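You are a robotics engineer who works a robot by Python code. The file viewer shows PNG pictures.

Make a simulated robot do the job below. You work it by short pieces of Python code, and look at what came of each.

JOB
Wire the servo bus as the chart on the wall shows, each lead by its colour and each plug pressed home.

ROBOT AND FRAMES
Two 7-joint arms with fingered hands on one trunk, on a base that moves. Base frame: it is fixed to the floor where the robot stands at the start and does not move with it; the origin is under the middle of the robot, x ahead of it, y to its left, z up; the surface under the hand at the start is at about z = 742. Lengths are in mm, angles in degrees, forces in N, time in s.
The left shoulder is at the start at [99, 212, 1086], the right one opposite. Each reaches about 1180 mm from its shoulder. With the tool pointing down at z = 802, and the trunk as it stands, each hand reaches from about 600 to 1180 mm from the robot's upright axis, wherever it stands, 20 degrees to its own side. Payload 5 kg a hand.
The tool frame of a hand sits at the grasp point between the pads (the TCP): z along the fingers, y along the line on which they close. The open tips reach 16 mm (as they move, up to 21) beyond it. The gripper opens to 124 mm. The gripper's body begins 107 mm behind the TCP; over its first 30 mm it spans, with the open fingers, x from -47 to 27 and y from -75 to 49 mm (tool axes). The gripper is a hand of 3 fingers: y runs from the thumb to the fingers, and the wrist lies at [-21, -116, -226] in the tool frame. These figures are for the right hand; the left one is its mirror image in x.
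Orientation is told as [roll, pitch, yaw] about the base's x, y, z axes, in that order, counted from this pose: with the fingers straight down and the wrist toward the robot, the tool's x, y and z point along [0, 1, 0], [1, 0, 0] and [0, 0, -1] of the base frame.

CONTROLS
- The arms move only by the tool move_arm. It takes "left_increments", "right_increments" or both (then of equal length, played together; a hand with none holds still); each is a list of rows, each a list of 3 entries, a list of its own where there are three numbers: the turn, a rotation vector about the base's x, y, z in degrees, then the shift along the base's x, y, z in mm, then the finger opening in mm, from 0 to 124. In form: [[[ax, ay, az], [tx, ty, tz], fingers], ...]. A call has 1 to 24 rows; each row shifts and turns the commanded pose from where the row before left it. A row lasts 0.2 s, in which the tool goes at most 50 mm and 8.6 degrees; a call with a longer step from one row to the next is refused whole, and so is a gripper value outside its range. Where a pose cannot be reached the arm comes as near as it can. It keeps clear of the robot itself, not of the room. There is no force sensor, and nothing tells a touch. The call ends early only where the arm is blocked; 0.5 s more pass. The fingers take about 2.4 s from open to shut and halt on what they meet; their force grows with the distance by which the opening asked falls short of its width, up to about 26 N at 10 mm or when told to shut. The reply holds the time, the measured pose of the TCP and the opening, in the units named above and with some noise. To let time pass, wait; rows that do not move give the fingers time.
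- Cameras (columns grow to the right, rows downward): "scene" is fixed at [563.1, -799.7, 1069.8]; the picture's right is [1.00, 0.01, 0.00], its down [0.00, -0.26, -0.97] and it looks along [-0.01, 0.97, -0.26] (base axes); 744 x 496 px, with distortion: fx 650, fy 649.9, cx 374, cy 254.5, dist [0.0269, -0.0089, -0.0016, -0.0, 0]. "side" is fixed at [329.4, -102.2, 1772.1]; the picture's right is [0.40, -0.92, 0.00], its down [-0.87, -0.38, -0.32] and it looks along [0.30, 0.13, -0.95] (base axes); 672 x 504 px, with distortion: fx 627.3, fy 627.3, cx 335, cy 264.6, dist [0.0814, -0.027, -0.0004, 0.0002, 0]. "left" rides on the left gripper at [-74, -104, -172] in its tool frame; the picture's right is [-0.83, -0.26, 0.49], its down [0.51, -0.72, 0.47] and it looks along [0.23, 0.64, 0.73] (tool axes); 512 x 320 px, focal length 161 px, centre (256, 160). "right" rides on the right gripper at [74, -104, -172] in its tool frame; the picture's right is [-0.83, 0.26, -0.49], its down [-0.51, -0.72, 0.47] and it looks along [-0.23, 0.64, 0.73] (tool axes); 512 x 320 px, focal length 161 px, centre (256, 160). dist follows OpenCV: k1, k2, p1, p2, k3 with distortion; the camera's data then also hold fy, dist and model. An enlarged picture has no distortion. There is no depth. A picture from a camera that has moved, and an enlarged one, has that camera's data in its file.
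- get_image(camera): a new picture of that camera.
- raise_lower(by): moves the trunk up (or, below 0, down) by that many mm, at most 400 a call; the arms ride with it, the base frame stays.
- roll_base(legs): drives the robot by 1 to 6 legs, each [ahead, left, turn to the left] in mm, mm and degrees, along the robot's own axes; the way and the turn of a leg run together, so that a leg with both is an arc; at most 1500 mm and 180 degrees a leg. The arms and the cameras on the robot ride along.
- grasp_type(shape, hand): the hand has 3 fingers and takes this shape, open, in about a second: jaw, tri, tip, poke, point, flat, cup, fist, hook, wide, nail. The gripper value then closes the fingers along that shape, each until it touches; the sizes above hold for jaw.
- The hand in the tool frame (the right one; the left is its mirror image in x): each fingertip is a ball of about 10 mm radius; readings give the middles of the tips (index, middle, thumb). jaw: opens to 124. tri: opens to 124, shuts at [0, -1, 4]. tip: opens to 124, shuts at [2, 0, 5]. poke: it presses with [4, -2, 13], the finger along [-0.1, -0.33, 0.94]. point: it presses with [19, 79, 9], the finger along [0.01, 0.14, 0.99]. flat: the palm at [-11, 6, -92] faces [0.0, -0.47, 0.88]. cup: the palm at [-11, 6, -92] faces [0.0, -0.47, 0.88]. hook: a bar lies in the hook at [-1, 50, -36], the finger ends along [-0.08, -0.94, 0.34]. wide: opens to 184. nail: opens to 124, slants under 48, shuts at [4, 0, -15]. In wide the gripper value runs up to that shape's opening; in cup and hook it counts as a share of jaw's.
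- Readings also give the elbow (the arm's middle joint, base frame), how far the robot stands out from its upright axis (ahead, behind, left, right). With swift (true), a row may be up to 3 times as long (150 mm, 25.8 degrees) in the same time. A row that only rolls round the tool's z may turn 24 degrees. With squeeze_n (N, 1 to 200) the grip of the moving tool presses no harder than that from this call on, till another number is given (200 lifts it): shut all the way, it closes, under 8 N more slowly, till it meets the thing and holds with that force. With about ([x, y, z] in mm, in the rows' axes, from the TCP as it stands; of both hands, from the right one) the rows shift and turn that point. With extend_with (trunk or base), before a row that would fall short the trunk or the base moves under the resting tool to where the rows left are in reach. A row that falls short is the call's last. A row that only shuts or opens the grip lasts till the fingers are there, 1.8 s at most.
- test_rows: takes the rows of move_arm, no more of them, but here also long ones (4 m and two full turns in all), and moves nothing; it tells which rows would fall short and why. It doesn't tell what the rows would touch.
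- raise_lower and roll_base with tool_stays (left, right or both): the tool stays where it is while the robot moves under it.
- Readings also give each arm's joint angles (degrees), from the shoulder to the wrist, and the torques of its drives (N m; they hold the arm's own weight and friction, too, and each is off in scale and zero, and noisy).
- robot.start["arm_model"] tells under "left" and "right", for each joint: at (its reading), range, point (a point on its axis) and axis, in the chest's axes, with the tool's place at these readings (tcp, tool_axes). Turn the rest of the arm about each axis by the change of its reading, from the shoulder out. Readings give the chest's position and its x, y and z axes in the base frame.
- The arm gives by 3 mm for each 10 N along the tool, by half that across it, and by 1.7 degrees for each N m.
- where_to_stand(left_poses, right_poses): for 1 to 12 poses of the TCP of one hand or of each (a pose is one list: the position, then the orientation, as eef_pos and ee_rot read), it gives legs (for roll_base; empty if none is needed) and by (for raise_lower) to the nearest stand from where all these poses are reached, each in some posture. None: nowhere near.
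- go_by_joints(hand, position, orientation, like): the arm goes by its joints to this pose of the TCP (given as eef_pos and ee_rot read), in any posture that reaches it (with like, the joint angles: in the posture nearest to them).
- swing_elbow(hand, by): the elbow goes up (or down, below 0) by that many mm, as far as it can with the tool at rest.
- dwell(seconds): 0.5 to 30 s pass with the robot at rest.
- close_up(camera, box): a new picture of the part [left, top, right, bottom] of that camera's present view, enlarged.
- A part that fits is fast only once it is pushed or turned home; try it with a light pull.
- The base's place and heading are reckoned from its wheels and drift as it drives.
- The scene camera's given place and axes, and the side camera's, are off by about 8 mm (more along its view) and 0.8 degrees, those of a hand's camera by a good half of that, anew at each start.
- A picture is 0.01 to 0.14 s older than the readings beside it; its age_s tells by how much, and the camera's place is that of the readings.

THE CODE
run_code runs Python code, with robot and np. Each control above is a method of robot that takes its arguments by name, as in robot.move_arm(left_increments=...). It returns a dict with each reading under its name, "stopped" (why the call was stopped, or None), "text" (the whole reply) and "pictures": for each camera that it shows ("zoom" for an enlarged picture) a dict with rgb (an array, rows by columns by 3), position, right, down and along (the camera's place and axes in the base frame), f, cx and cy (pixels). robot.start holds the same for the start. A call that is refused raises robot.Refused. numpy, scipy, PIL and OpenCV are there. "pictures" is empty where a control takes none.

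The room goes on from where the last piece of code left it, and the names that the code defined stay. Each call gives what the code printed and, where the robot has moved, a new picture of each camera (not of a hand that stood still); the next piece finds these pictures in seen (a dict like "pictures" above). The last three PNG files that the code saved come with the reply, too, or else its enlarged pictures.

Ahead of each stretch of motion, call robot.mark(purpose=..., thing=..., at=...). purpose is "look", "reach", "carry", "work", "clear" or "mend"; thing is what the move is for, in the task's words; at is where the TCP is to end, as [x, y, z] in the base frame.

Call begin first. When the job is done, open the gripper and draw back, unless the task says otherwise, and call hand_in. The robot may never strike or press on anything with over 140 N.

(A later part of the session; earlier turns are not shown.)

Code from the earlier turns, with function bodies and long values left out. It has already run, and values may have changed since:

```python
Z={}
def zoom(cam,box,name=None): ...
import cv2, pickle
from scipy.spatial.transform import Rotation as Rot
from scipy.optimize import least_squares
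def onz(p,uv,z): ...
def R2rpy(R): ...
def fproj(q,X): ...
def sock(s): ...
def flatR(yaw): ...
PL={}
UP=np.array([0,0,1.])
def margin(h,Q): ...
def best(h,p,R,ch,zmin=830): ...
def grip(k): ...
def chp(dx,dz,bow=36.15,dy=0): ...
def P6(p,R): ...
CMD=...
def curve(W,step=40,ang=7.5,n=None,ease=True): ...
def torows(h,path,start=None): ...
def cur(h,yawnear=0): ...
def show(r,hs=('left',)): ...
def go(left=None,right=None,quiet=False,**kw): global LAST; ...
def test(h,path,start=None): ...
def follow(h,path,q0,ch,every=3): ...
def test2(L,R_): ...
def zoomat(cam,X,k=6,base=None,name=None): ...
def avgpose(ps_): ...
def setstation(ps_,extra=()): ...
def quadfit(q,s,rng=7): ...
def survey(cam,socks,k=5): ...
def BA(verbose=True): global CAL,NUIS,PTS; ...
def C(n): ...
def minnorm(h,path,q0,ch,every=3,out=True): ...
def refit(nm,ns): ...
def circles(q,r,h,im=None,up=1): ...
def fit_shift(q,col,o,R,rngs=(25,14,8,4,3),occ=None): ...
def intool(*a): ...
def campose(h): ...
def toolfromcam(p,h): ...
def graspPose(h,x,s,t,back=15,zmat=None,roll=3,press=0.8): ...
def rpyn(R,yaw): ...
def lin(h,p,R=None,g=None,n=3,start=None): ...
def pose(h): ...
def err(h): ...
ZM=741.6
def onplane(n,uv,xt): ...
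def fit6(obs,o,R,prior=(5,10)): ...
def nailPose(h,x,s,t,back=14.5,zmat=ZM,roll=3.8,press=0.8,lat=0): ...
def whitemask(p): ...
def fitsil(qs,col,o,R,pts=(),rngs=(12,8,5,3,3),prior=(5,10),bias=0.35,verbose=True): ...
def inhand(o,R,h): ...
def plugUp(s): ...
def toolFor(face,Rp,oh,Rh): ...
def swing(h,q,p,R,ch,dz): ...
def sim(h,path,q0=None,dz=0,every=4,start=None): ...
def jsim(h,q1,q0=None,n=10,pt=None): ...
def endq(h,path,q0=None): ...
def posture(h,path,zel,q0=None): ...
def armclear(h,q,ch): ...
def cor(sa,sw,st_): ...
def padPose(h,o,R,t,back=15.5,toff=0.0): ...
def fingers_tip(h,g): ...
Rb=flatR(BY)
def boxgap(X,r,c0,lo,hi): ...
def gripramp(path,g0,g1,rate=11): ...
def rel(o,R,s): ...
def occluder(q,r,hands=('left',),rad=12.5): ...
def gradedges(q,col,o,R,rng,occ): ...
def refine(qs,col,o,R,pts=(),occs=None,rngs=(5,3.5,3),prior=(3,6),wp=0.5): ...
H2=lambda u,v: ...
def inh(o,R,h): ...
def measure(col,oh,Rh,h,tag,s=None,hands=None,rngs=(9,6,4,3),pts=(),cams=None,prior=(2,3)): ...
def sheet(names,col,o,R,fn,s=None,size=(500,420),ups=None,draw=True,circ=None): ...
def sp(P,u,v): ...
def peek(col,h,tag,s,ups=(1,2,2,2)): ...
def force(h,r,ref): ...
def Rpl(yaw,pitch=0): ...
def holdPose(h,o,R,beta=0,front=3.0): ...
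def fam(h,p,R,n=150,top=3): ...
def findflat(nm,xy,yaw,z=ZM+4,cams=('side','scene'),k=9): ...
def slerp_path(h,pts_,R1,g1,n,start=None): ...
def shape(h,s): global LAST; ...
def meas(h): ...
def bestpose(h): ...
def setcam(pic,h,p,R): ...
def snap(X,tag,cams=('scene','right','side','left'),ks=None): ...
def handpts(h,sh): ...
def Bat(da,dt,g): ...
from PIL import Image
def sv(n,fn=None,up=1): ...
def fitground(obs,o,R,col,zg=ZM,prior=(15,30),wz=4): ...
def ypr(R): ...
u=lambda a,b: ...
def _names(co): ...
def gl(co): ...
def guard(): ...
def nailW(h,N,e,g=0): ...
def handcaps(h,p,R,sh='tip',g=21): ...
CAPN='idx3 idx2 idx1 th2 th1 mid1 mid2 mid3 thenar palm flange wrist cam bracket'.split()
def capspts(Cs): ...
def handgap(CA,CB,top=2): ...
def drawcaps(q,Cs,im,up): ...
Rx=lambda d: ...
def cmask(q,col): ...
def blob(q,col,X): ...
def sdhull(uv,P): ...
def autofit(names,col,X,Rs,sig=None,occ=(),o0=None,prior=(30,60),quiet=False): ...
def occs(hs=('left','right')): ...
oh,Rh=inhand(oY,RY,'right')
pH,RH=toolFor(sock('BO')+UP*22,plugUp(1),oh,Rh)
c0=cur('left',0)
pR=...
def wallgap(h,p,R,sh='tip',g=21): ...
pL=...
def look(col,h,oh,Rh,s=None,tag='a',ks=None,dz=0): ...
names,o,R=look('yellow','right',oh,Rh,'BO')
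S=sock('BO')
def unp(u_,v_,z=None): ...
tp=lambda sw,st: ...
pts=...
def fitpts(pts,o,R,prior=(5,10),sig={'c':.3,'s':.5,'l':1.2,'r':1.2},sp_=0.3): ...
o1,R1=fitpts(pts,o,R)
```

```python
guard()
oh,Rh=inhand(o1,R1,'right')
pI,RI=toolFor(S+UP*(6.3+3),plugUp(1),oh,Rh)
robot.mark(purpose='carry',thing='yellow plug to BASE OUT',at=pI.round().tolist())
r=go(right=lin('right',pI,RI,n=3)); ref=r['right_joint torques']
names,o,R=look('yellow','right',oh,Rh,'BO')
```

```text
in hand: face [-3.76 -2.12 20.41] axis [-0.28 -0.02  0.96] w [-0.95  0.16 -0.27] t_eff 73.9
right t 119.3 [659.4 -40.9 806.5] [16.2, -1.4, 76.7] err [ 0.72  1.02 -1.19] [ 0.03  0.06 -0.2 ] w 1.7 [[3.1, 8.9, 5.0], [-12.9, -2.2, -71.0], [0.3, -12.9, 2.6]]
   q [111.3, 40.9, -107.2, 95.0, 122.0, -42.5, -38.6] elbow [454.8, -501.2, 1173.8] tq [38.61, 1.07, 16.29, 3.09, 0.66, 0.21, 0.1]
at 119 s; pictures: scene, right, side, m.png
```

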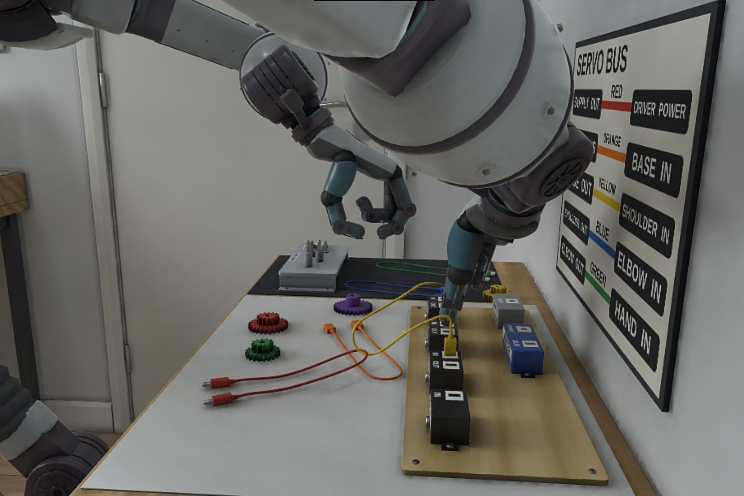

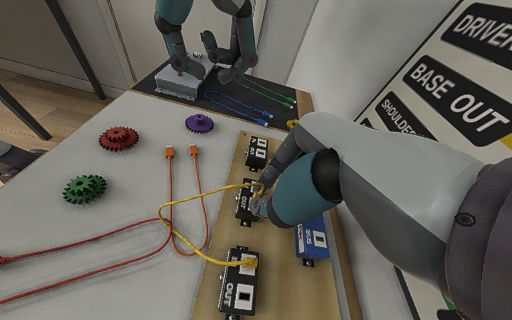

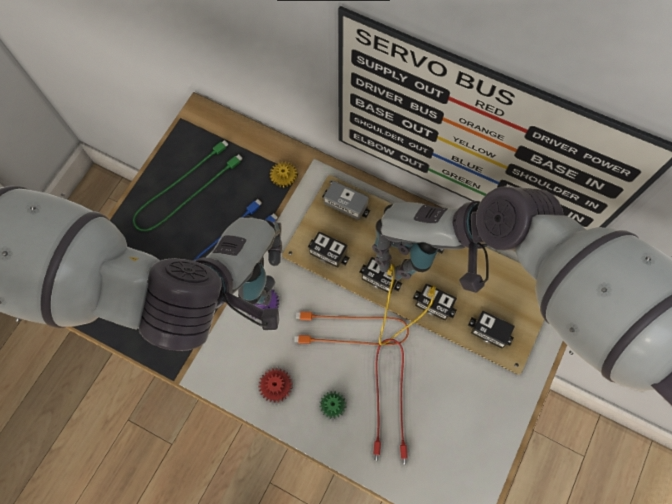

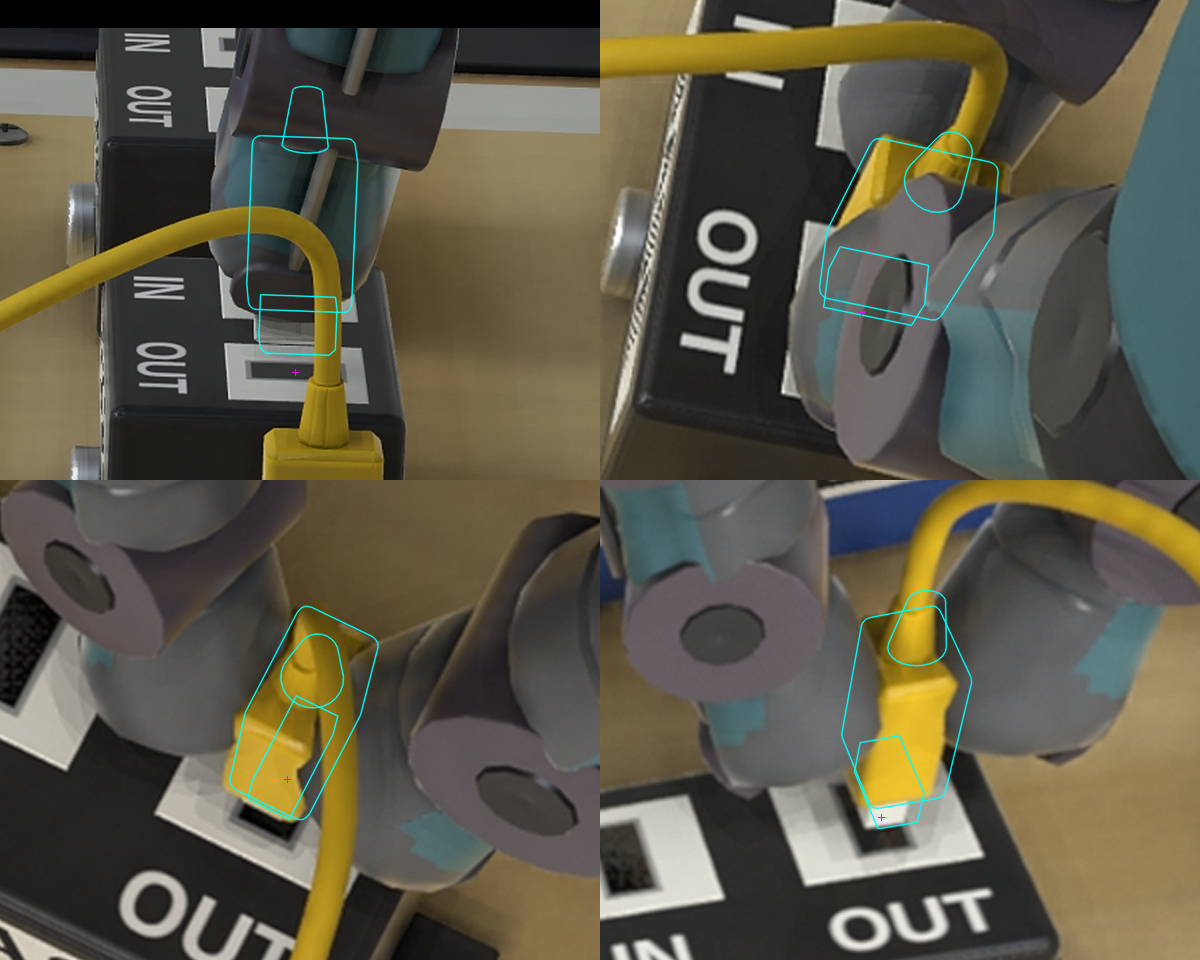

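```python
guard()
pF,_=toolFor(S+np.array([0.5,-1.1,0]),plugUp(1),oh,Rh)
robot.mark(purpose='work',thing='yellow plug into BASE OUT',at=pF.round().tolist())
r=go(right=[(pF+UP*8,RI,0),(pF+UP*5,RI,0),(pF+UP*2,RI,0)],squeeze_n=26); print(force('right',r,ref).round(1))
names,o,R=look('yellow','right',oh,Rh,'BO')
```

```text
right t 120.2 [658.8 -42.7 800.7] [16.1, -1.5, 76.7] err [-0.38  0.32  0.31] [ 0.11 -0.06 -0.2 ] w 0.0 [[3.4, 8.6, 5.7], [-12.9, -2.2, -71.0], [0.4, -11.7, 3.6]]
   q [110.6, 40.9, -107.0, 94.6, 121.9, -42.4, -39.0] elbow [453.8, -498.9, 1171.5] tq [35.82, 1.24, 14.82, 2.73, 0.34, 0.14, -0.06]
[-0.1 -0.2  4. ]
at 120 s; pictures: scene, right, side, m.png
```

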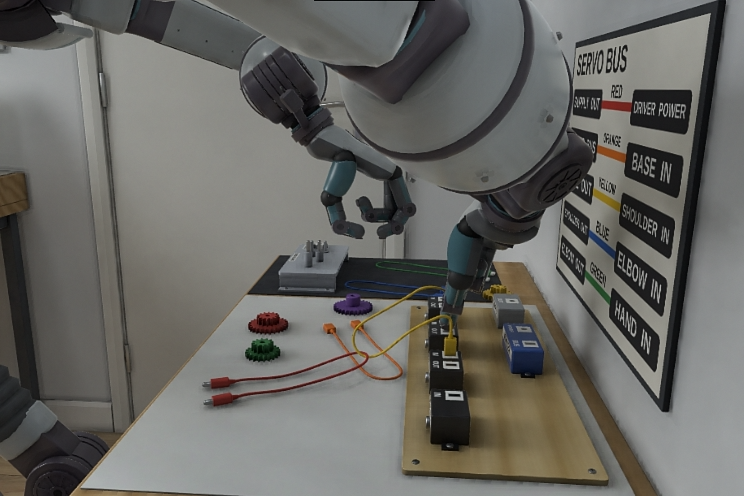

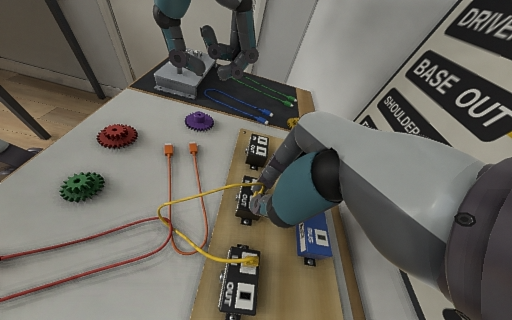

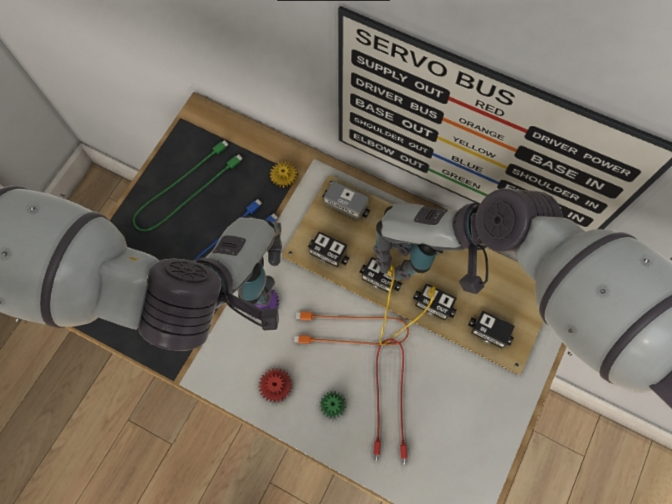

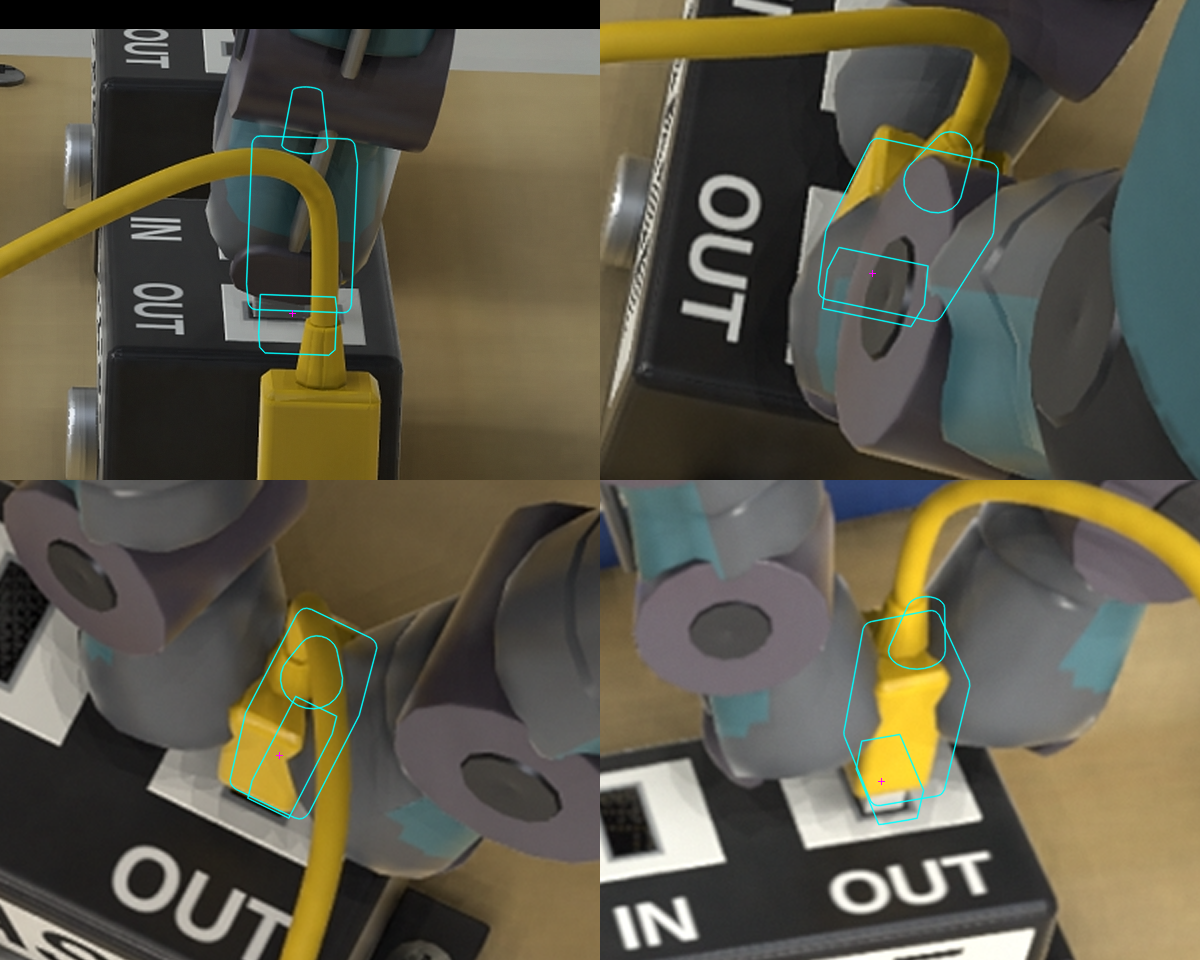

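```python
guard()
r=go(right=[(pF-UP*1,RI,0),(pF-UP*4,RI,0),(pF-UP*7,RI,0),(pF-UP*7,RI,0)]); print(force('right',r,ref).round(1))
def lookS(col,s,tag='a',ks=None,draw=True):
    o_,R_=sock(s),plugUp(1)
    nm=snap(o_+UP*5,tag,cams=('scene','right','side','left'),ks={**{'scene':10,'left':7,'right':7},**(ks or {})})
    sheet(nm,col,o_,R_,'/tmp/m.png',None,size=(600,480),ups=(1,2,2,2),draw=draw); return nm
names=lookS('yellow','BO')
```

```text
right t 121.0 [659.8 -41.8 796.3] [16.3, -1.4, 76.6] err [0.62 1.22 4.91] [ 0.06  0.16 -0.3 ] w 0.0 [[3.4, 8.6, 5.7], [-12.9, -2.2, -71.0], [1.1, -11.8, 2.9]]
   q [109.9, 40.7, -106.7, 93.9, 121.9, -42.4, -39.5] elbow [454.2, -499.3, 1167.0] tq [32.86, 2.69, 12.59, 1.53, -0.61, 0.34, -0.29]
[-1.   1.1  9.1]
at 121 s; pictures: scene, right, side, m.png
```

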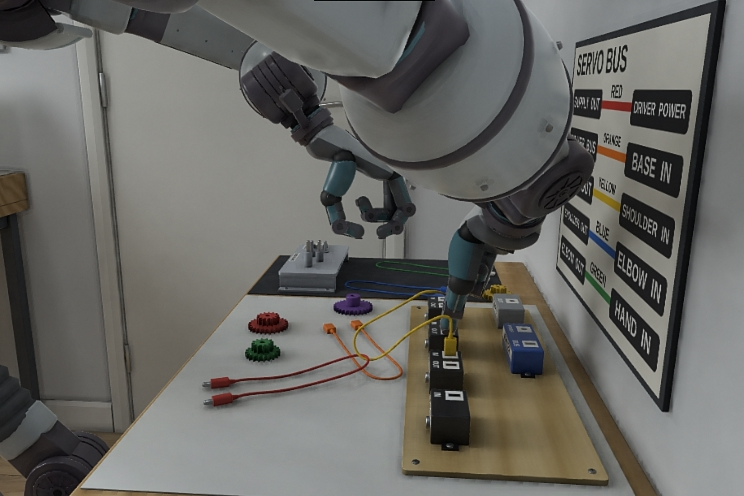

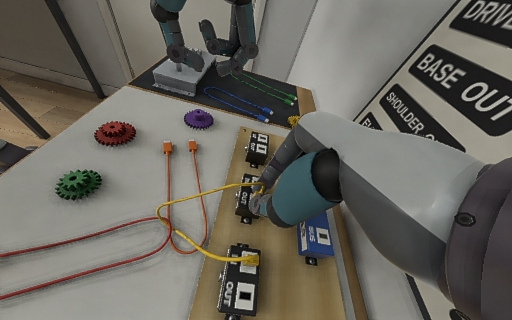

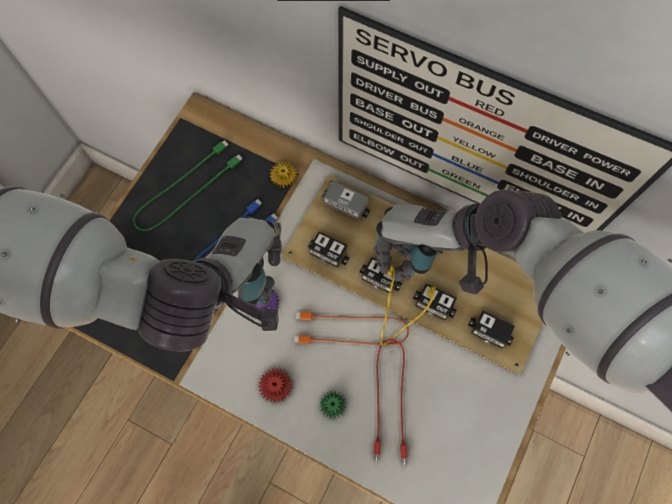

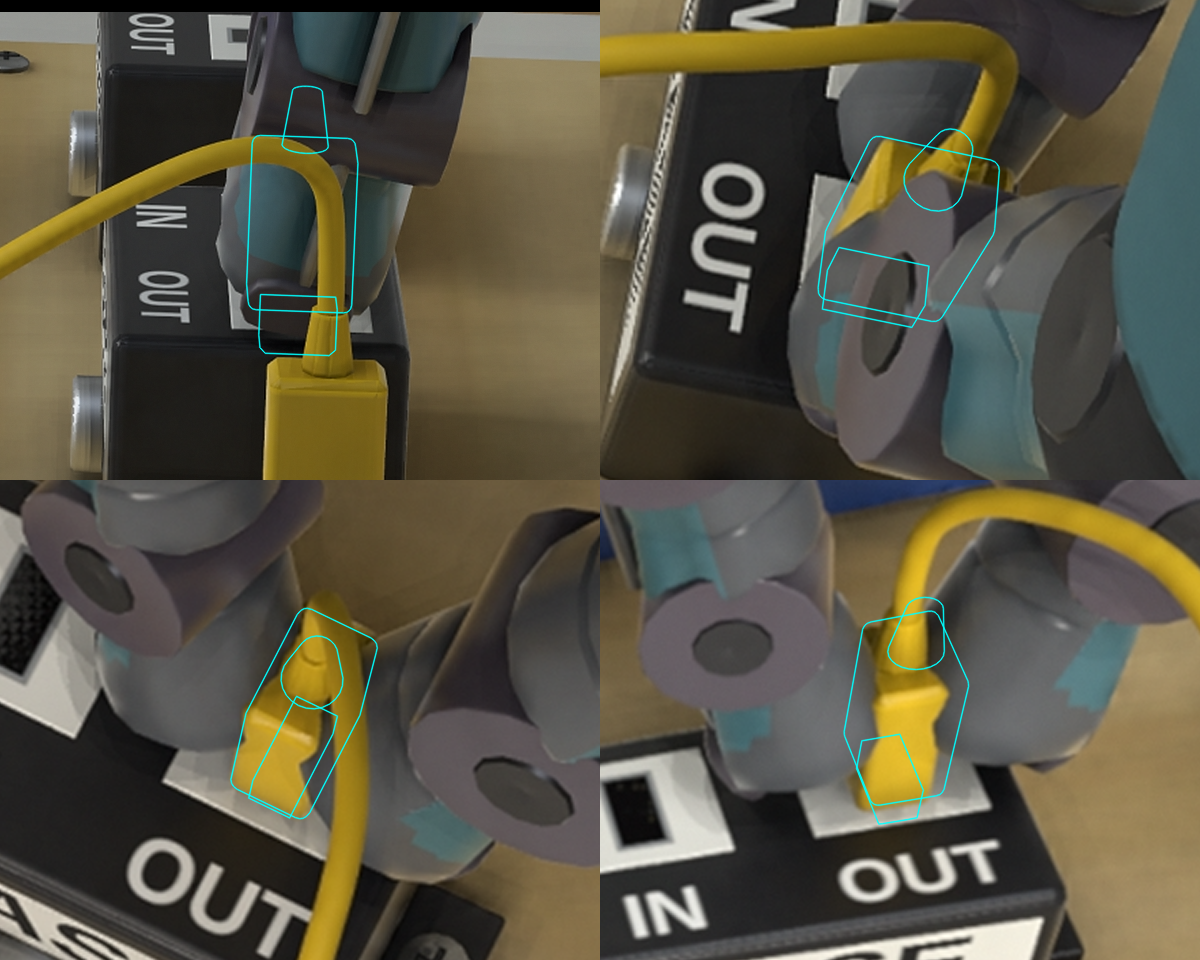

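```python
guard()
r=go(right=[(pF-UP*10,RI,0),(pF-UP*10,RI,0)]); print(force('right',r,ref).round(1))
zoomat('left',S+UP*5,9,name='l_1')
r=go(right=[(pF-UP*4,RI,0),(pF+UP*1.5,RI,0),(pF+UP*1.5,RI,0)]); print(force('right',r,ref).round(1))
zoomat('left',S+UP*5,9,name='l_2')
Image.fromarray(np.hstack([Z['l_1']['rgb'][:,100:420],Z['l_2']['rgb'][:,100:420]])).resize((1280,640),Image.LANCZOS).save('/tmp/m.png')
```

```text
right t 121.5 [659.4 -41.8 795.8] [16.2, -1.7, 76.6] err [0.22 1.22 7.41] [ 0.33 -0.01 -0.3 ] w 0.0 [[3.4, 8.6, 5.7], [-12.9, -2.2, -71.0], [1.1, -11.8, 2.9]]
   q [110.4, 40.6, -107.4, 94.0, 122.4, -42.0, -39.9] elbow [456.0, -498.6, 1169.8] tq [30.31, 2.68, 9.12, 1.61, -0.99, -0.31, -0.27]
[ 0.5  1.8 13.3]
right t 122.3 [659.7 -43.3 797.2] [16.3, -1.5, 76.8] err [ 0.52 -0.28 -2.69] [ 0.15  0.14 -0.1 ] w 0.0 [[3.4, 8.6, 5.7], [-12.9, -2.2, -71.0], [0.2, -11.9, 2.8]]
   q [110.6, 40.9, -107.3, 94.5, 122.0, -42.1, -39.3] elbow [452.9, -496.6, 1169.2] tq [38.88, 1.56, 17.62, 3.79, 1.1, -0.29, 0.25]
[ 1.6  0.9 -2.7]
at 122 s; pictures: scene, side, m.png
```

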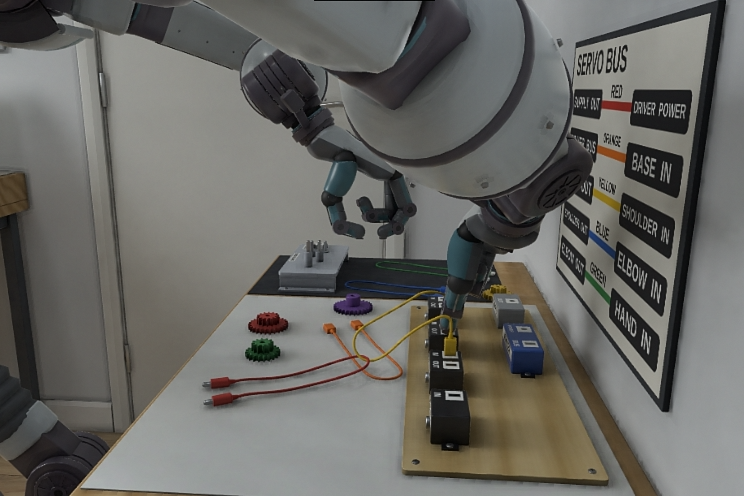

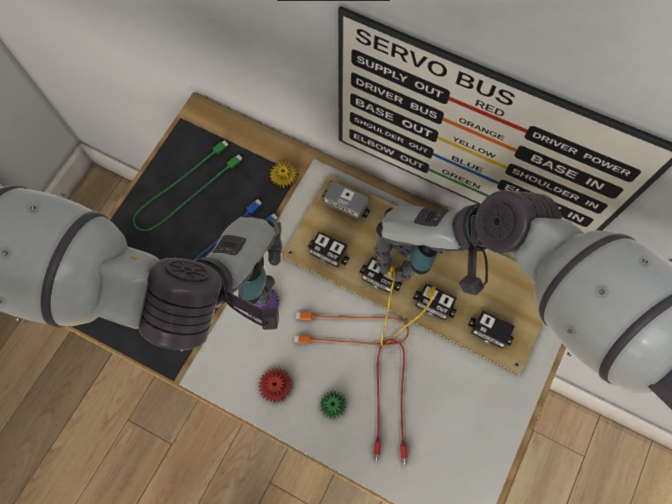

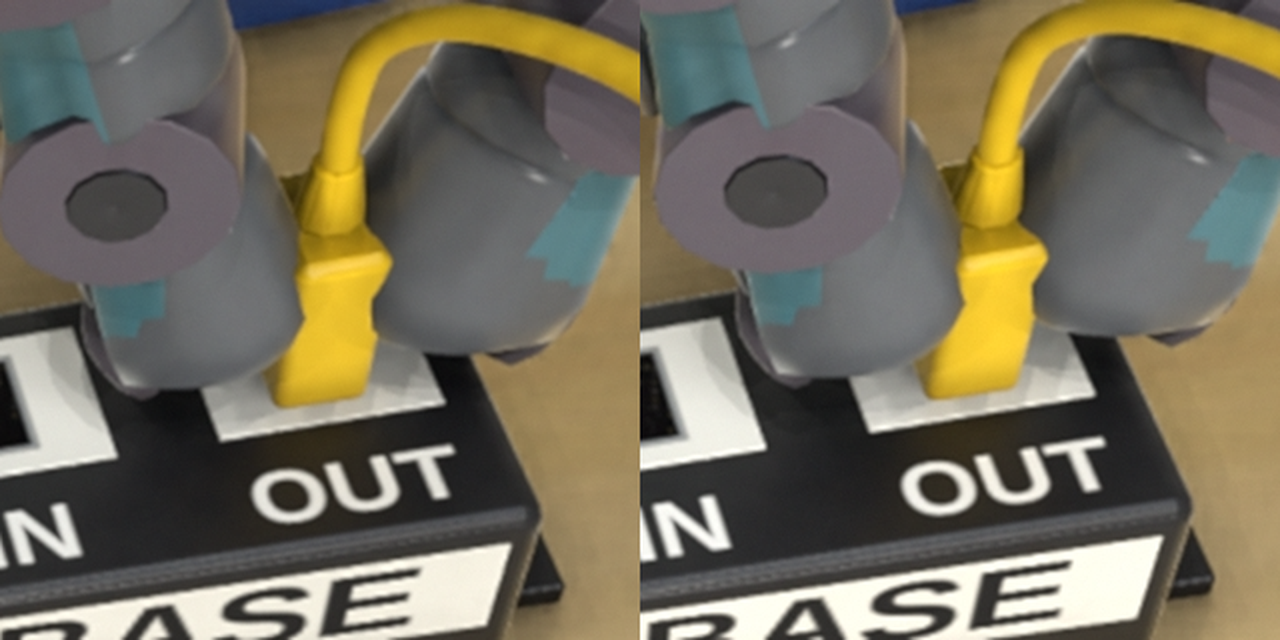

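```python
guard()
DONE={'SI':'yellow','BO':'yellow'}
for nm in('O1','O2'): findflat(nm,PL[nm][1][:2],PL[nm][1][3])
def bx(c_,lo,hi): return (np.array(c_,float),np.array(lo,float),np.array(hi,float))
def boxes(skip=()):
    B={'board':bx([sock('BI')[0],sock('BI')[1],0],[-47,-290,700],[135,160,746.7])}
    for a_,b_ in(('EI','EO'),('BI','BO'),('SI','SO')):
        m_=(sock(a_)+sock(b_))/2; m_[2]=0; B[a_[0]]=bx(m_,[-26,-28.5,740],[12.5,28.5,777.7]); B[a_[0]+'k']=bx(m_,[-31,-7,754],[-20,7,769])
    m_=sock('HI')*[1,1,0]; B['H']=bx(m_,[-26,-42.5,740],[12.5,14.5,777.7]); B['Hk']=bx(m_,[-31,-21,754],[-20,-7,769])
    m_=(sock('POW')+sock('BUS'))/2*[1,1,0]; B['drv']=bx(m_,[-26,-46,740],[14,46,777.7])
    B['sup']=bx(sock('SUP')*[1,1,0],[-26,-34,740],[14,34,777.7])
    for s_ in DONE:
        if s_ not in skip: B['p'+s_]=bx(sock(s_),[-6.3,-4.5,0],[6.3,4.5,20.3]); B['b'+s_]=bx(sock(s_),[-2.5,-2.5,20],[2.5,2.5,30])
    for n_,c_,r_,z_ in(('purple',(533,139),26,764),('ygear',(766,207),22,764),('rgear',(420,55),27,764),('ggear',(440,-45),21,764)): B[n_]=bx([*c_,0],[-r_,-r_,740],[r_,r_,z_])
    B['stand']=bx([460,320,0],[-62,-132,740],[62,132,812])
    return B
def scenegap(Cs,skip=(),top=3):
    P,r1,I=capspts(Cs); out=[]
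    for n_,(c_,lo,hi) in boxes(skip).items():
        L=(P-c_)@Rb; d_=np.linalg.norm(np.maximum(np.maximum(lo-L,L-hi),0),axis=1)-r1; j=d_.argmin(); out.append((round(d_[j]),n_,CAPN[I[j]]))
    d_=824+0.068*P[:,1]-P[:,0]-r1; j=d_.argmin(); out.append((round(d_[j]),'wall',CAPN[I[j]]))
    return sorted(out)[:top]
zoom('side',[270,270,430,390],'s_b'); q=C('s_b'); im=np.array(Image.fromarray(q['rgb']).resize((1344,1008),Image.LANCZOS))
for n_,(c_,lo,hi) in boxes().items():
    P=c_+np.array([[lo[0],lo[1],hi[2]],[hi[0],lo[1],hi[2]],[hi[0],hi[1],hi[2]],[lo[0],hi[1],hi[2]]])@Rb.T; cv2.polylines(im,[np.round(fproj(q,P)*2).astype(np.int32)],True,(255,0,255),1)
Image.fromarray(im).save('/tmp/sb.png')
for nm in('O1','O2'):
  x_=PL[nm][1]
  for d_ in(75,87):
    for dy in(0,15,30):
        xs=np.r_[x_[:3]-flatR(x_[3])[:,0]*d_,x_[3]+dy]; p_,R_=nailPose('right',xs,-1,0,back=0); print(nm,d_,dy,p_.round(0),R2rpy(R_).round(0),scenegap(handcaps('right',p_,R_,'nail',16)))
```

```text
O1 [538.04  70.61 745.36 111.24] 0.03 0.72 123
O2 [500.55  56.6  745.43 111.03] 0.02 0.67 131
O1 75 0 [568.  -2. 737.] [-0. -4. 21.] [(3, 'B', 'mid1'), (4, 'board', 'idx2'), (9, 'Bk', 'mid1')]
O1 75 15 [569.  -2. 737.] [-0. -4. 36.] [(7, 'B', 'mid1'), (9, 'board', 'idx2'), (18, 'E', 'idx1')]
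O1 75 30 [570.  -0. 737.] [-0. -4. 51.] [(15, 'board', 'idx2'), (18, 'E', 'mid1'), (19, 'B', 'mid1')]
O1 87 0 [573. -14. 737.] [-0. -4. 21.] [(-3, 'B', 'mid1'), (-2, 'Bk', 'mid1'), (-1, 'board', 'idx2')]
O1 87 15 [573. -13. 737.] [-0. -4. 36.] [(0, 'B', 'mid1'), (4, 'board', 'idx2'), (9, 'Bk', 'mid1')]
O1 87 30 [574. -12. 737.] [-0. -4. 51.] [(8, 'B', 'mid1'), (10, 'board', 'idx2'), (19, 'Bk', 'mid2')]
O2 75 0 [531. -17. 737.] [ 0. -4. 21.] [(11, 'ggear', 'th1'), (30, 'board', 'mid1'), (35, 'Bk', 'mid1')]
O2 75 15 [531. -16. 737.] [-0. -4. 36.] [(18, 'ggear', 'th1'), (31, 'board', 'mid1'), (39, 'Bk', 'mid1')]
O2 75 30 [532. -15. 737.] [ 0. -4. 51.] [(27, 'ggear', 'th1'), (36, 'board', 'mid1'), (47, 'B', 'mid1')]
O2 87 0 [535. -28. 737.] [ 0. -4. 21.] [(16, 'ggear', 'th1'), (26, 'board', 'mid1'), (30, 'Bk', 'mid1')]
O2 87 15 [536. -27. 737.] [-0. -4. 36.] [(23, 'ggear', 'th1'), (27, 'board', 'mid1'), (32, 'Bk', 'mid1')]
O2 87 30 [536. -26. 737.] [ 0. -4. 51.] [(32, 'board', 'mid1'), (32, 'ggear', 'th1'), (40, 'Bk', 'mid1')]
at 122 s; pictures: f_O1.png, f_O2.png, sb.png
```

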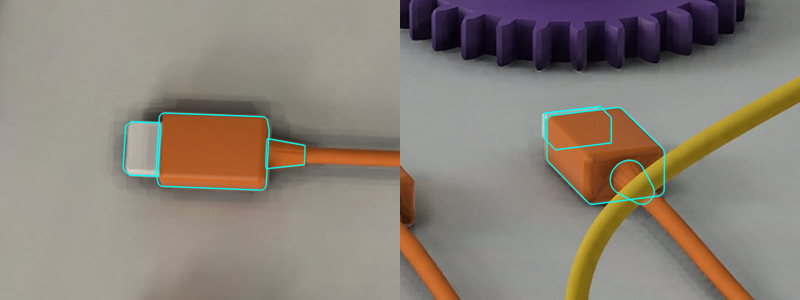

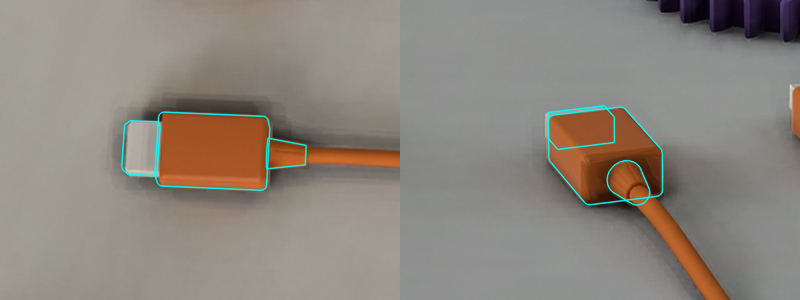

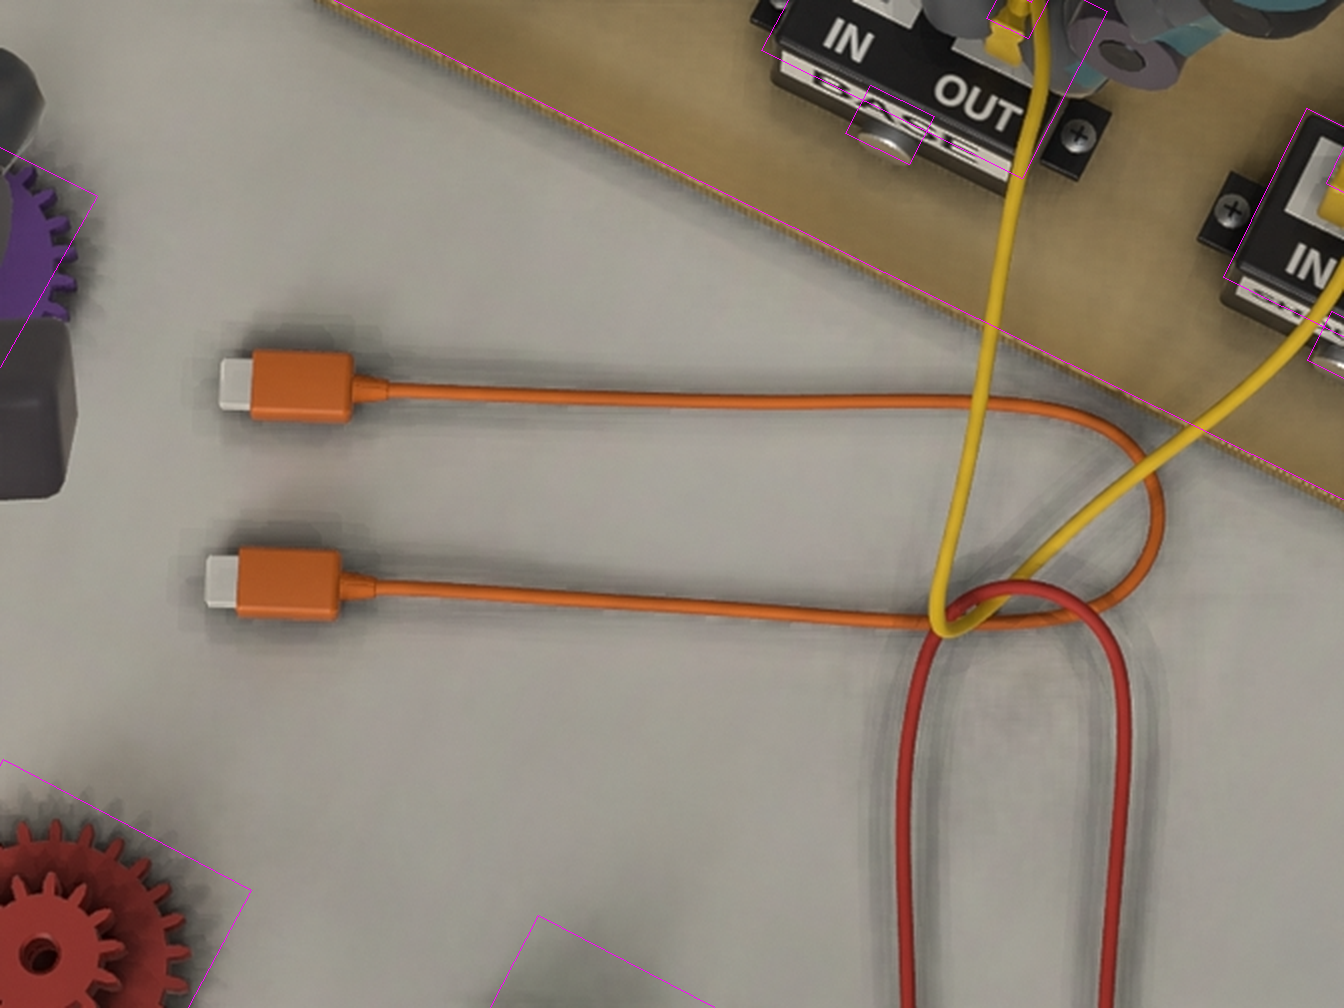

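```python
guard()
def trace(q,col,x_,L=100,zc=ZM+1.8,st=4):
    """follow the lead on the mat from the boot; rows: distance behind the face, x, y, heading toward the plug"""
    m=cmask(q,col); ys,xs_=np.nonzero(m); D=np.c_[(xs_-q['cx'])/q['f'],(ys-q['cy'])/q['f'],np.ones(len(ys))]@np.array([q['right'],q['down'],q['along']])
    P=(q['position']+D*((zc-q['position'][2])/D[:,2])[:,None])[:,:2]
    d_=-flatR(x_[3])[:2,0]; c_=x_[:2]+d_*30; out=[[30,*c_,x_[3]]]; hist=[c_-d_*8,c_-d_*4,c_]
    for s_ in np.arange(30+st,L+1,st):
        n_=c_+d_*st; rel_=P-n_; al=rel_@d_; la=rel_@np.array([-d_[1],d_[0]]); sel=(abs(al)<1.5)&(abs(la)<5)
        if sel.sum()>3: n_=n_+np.array([-d_[1],d_[0]])*la[sel].mean()
        hist.append(n_); d_=hist[-1]-hist[-4]; d_/=np.linalg.norm(d_); c_=n_; out.append([s_,*c_,np.degrees(np.arctan2(-d_[1],-d_[0]))])
    return np.array(out)
def cablept(T,d_):
    j=np.argmin(abs(T[:,0]-d_)); a_=T[max(j-2,0),1:3]-T[min(j+2,len(T)-1),1:3]
    return np.array([np.interp(d_,T[:,0],T[:,1]),np.interp(d_,T[:,0],T[:,2]),ZM+2,np.degrees(np.arctan2(a_[1],a_[0]))])
T1=trace(C('s_b'),'orange',PL['O1'][1]); xs=cablept(T1,77); print(xs)
xs[3]+=18; pS,RSc=nailPose('right',xs,-1,0,back=0); eS=R2rpy(RSc); print(pS,eS,scenegap(handcaps('right',pS,RSc,'nail',18)))
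c0=cur('right',80); c0[6]=20
pR1=[(CMD['right'][0],CMD['right'][1],20)]+curve([c0,[*(c0[:3]+[2,0,55]),*c0[3:6],20],[605,-10,885,4,-3,50,20]],step=32)
print(len(pR1),test('right',pR1)); q1=sim('right',pR1)
W=[np.r_[605,-10,885,4,-3,50,20],[*(pS+[2,0,62]),*eS,18],[*pS,*eS,18]]
pR2=gripramp(curve(W[:2],n=10,ease=False)+curve(W[1:],n=4,ease=False)[:-1]+[(pS+UP*4,RSc,18),(pS,RSc,18)],124,18,rate=13)
sim('right',pR2,q0=q1)
print([scenegap(handcaps('right',p_,R_,'nail',min(g_+20,124) if i<10 else g_),top=1)[0][0] for i,(p_,R_,g_) in enumerate(pR2)])
print([handgap(handcaps('right',p_,R_,'nail',g_),handcaps('left',*CMD['left'][:2],'tip',124),1)[0][0] for p_,R_,g_ in pR1+pR2])
```

```text
[566.45  -0.97 743.6  111.21]
[570.4   -3.04 736.87] [-0.   -3.8  39.21] [(7, 'B', 'mid1'), (8, 'board', 'idx2'), (17, 'E', 'idx1')]
9 every row is in reach
right fingertips at the last pose, as now bent (base frame): [[609.0, 0.0, 879.0], [615.0, -27.0, 954.0], [598.0, -19.0, 880.0]]
0 [659. -43. 800.] [ 111.   41. -107.   95.  122.  -42.  -39.] elb [ 454. -500. 1172.] wr [ 713. -180. 1008.] (148, 51)
4 [646. -34. 876.] [ 121.   44. -112.  106.  113.  -35.  -20.] elb [ 440. -522. 1238.] wr [ 668. -173. 1088.] (228, 96)
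8 [605. -10. 885.] [ 131.   43. -124.  123.   53.  -30.   53.] elb [ 442. -513. 1297.] wr [ 552. -131. 1102.] (246, 211)
worst (table, wall, joint) [148.  49.  20.]
0 [602.  -9. 876.] [ 129.   43. -123.  124.   50.  -32.   56.] elb [ 443. -515. 1285.] wr [ 545. -129. 1094.] (239, 215)
4 [589.  -7. 842.] [ 122.   43. -119.  126.   38.  -40.   65.] elb [ 446. -516. 1239.] wr [ 517. -118. 1059.] (213, 232)
8 [576.  -4. 807.] [ 116.   42. -117.  127.   29.  -47.   72.] elb [ 449. -511. 1199.] wr [ 491. -105. 1025.] (191, 247)
12 [571.  -3. 752.] [ 109.   41. -118.  124.   21.  -47.   75.] elb [ 449. -503. 1156.] wr [ 483. -102.  970.] (148, 252)
14 [570.  -3. 737.] [ 108.   41. -118.  123.   19.  -47.   76.] elb [ 449. -500. 1145.] wr [ 483. -102.  954.] (136, 252)
worst (table, wall, joint) [136. 215.  17.]
[102, 95, 88, 79, 70, 62, 56, 51, 45, 40, 35, 22, 11, 7, 7]
[112, 111, 112, 110, 104, 98, 91, 84, 79, 62, 63, 64, 61, 60, 59, 60, 62, 66, 70, 77, 82, 88, 92, 93]
at 122 s; pictures: scene, side
```

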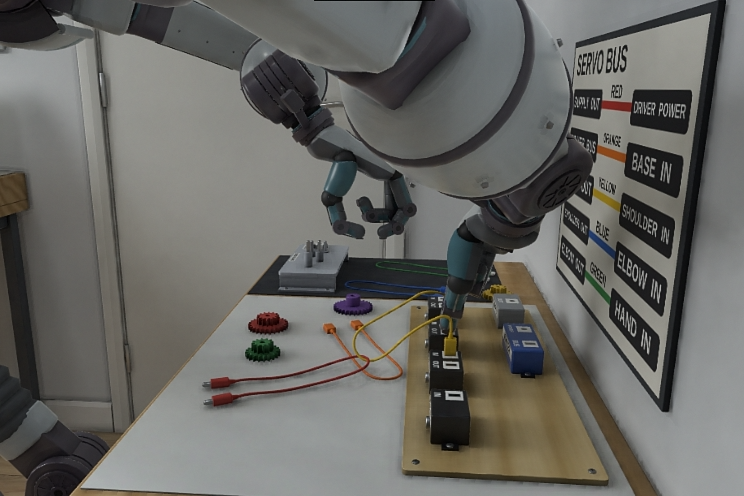

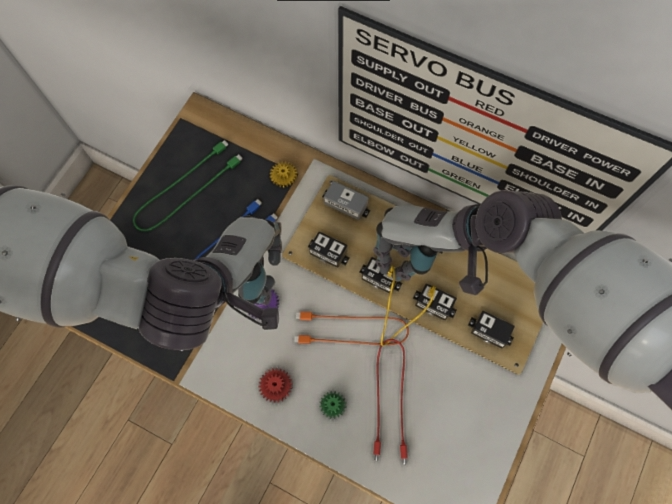

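```python
guard()
robot.mark(purpose='clear',thing='yellow plug in BASE OUT',at=[605,-10,885])
r=go(right=pR1)
robot.mark(purpose='reach',thing='orange lead, behind its first plug',at=pS.round().tolist())
shape('right','nail'); shape('left','tip')
names=lookS('yellow','BO')
```

```text
right t 125.4 [606.   -9.7 885.4] [4.3, -3.3, 49.8] err [1.  0.3 0.4] [ 0.42  0.04 -0.18] w 22.0 [[1.9, 20.2, 4.3], [-13.4, -4.6, -57.1], [-0.7, -20.8, 4.1]]
   q [122.9, 45.8, -114.3, 123.0, 55.9, -35.4, 45.7] elbow [432.1, -533.4, 1249.5] tq [33.09, -0.92, 15.49, 2.79, -0.34, 0.76, 0.14]
at 129 s; pictures: scene, right, left, side, m.png
```

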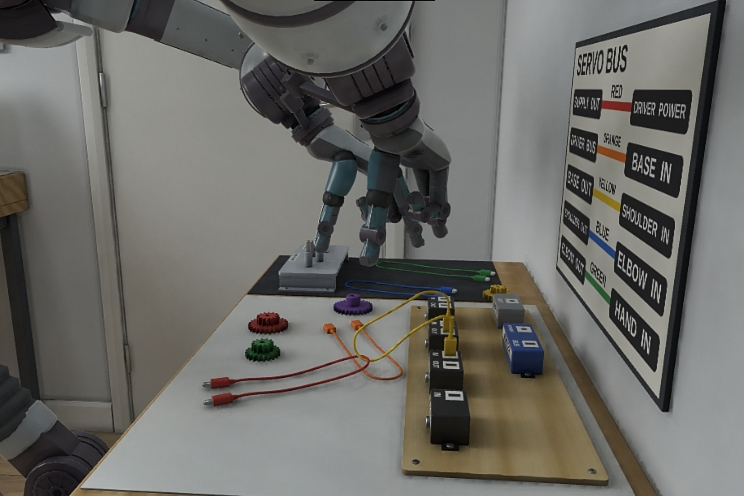

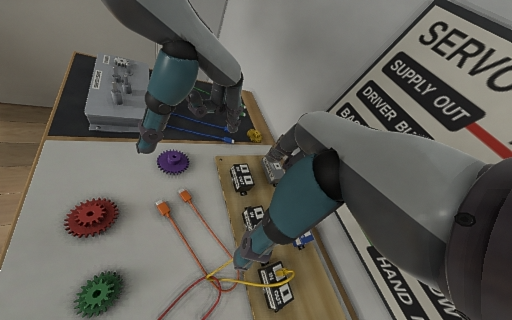

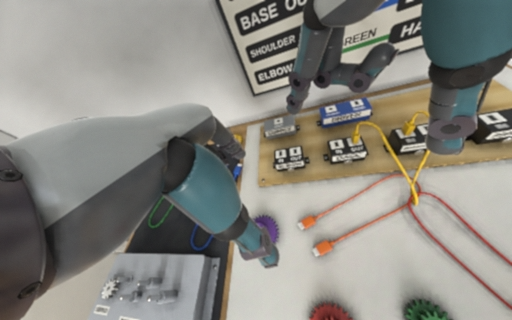

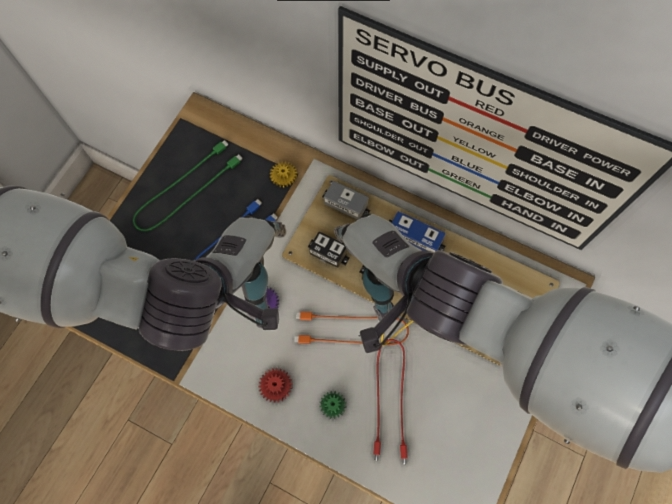

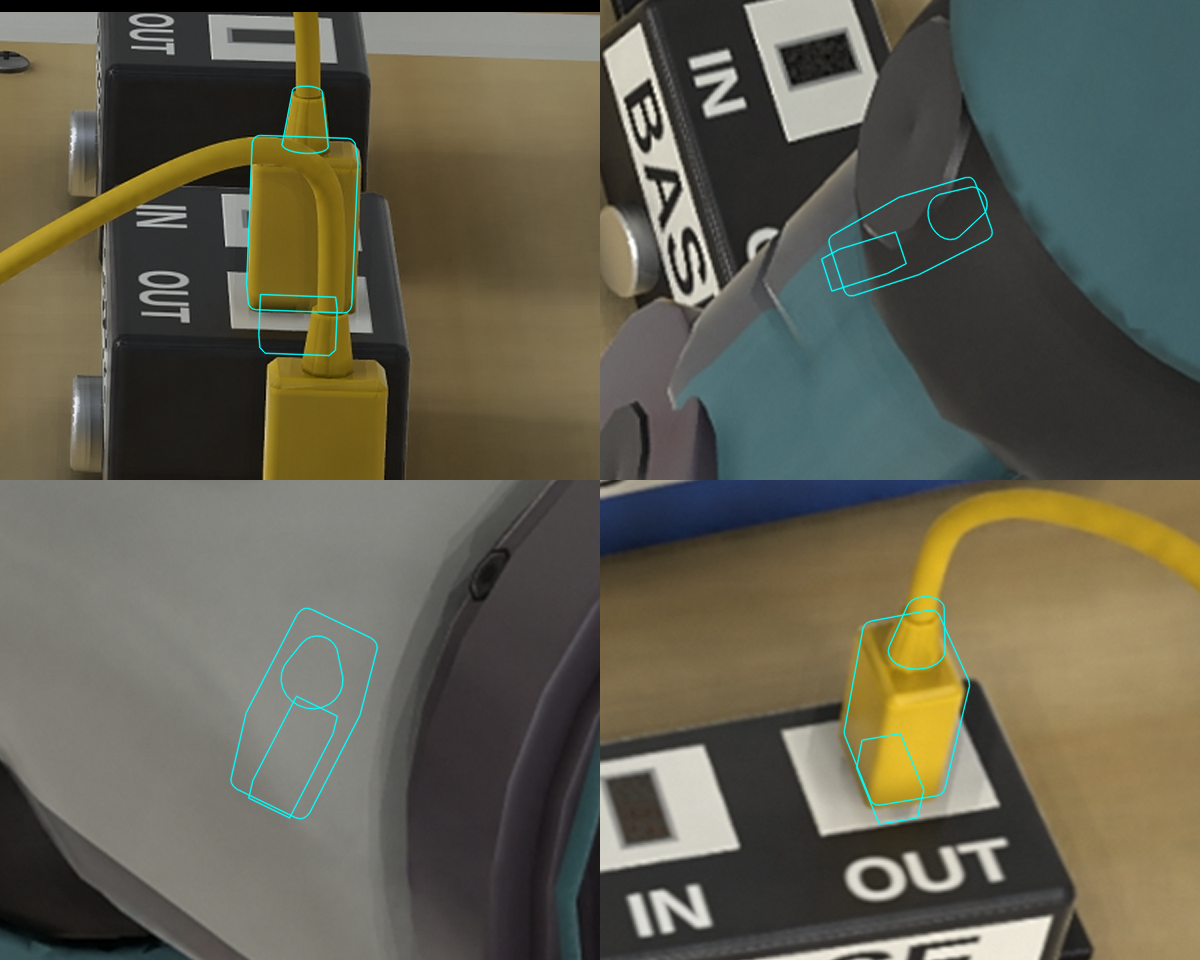

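```python
guard()
pS2=pS-UP*0.4
pR2=gripramp(curve(W[:2],n=10,ease=False)+curve(W[1:],n=4,ease=False)[:-1]+[(pS+UP*4,RSc,18),(pS2,RSc,18)],124,20,rate=11.6)+[(pS2,RSc,0)]
pL=gripramp([tuple(CMD['left'])]*10,124,21,rate=11.6)
r=go(left=pL,right=pR2,squeeze_n=5)
names=snap(xs[:3]+UP*6,'a',cams=('scene','left','right'),ks={'scene':8,'left':5,'right':5})
Image.fromarray(np.hstack([np.array(Image.fromarray(Z[n_]['rgb']).resize((640,420))) for n_ in names[1:]])).save('/tmp/m.png')
```

```text
left t 135.3 [559.7 121.  851.8] [-10.4, -0.2, 15.1] err [-0.3  1.   1.8] [-0.33 -0.3   0.1 ] w 22.8 [[-1.7, 19.9, 4.4], [12.8, -5.7, -56.7], [-0.7, -20.7, 3.2]]
   q [97.2, 55.1, -93.8, 138.3, 27.9, -84.0, 106.9] elbow [357.7, 583.5, 1117.8] tq [26.19, 3.42, 16.12, 2.48, -1.22, -0.41, -0.57]
right t 135.3 [570.6  -2.9 736. ] [0.3, -4.1, 39.0] err [ 0.2   0.14 -0.47] [ 0.42 -0.04 -0.19] w 0.0 [[6.9, 4.6, -13.7], [-13.2, -4.6, -55.9], [2.7, -11.0, -15.5]]
   q [101.7, 43.0, -110.7, 122.8, 21.0, -48.4, 69.5] elbow [428.3, -512.8, 1113.5] tq [29.77, 2.85, 12.47, 8.29, -0.58, 0.18, 0.07]
at 135 s; pictures: scene, right, left, side, m.png
```

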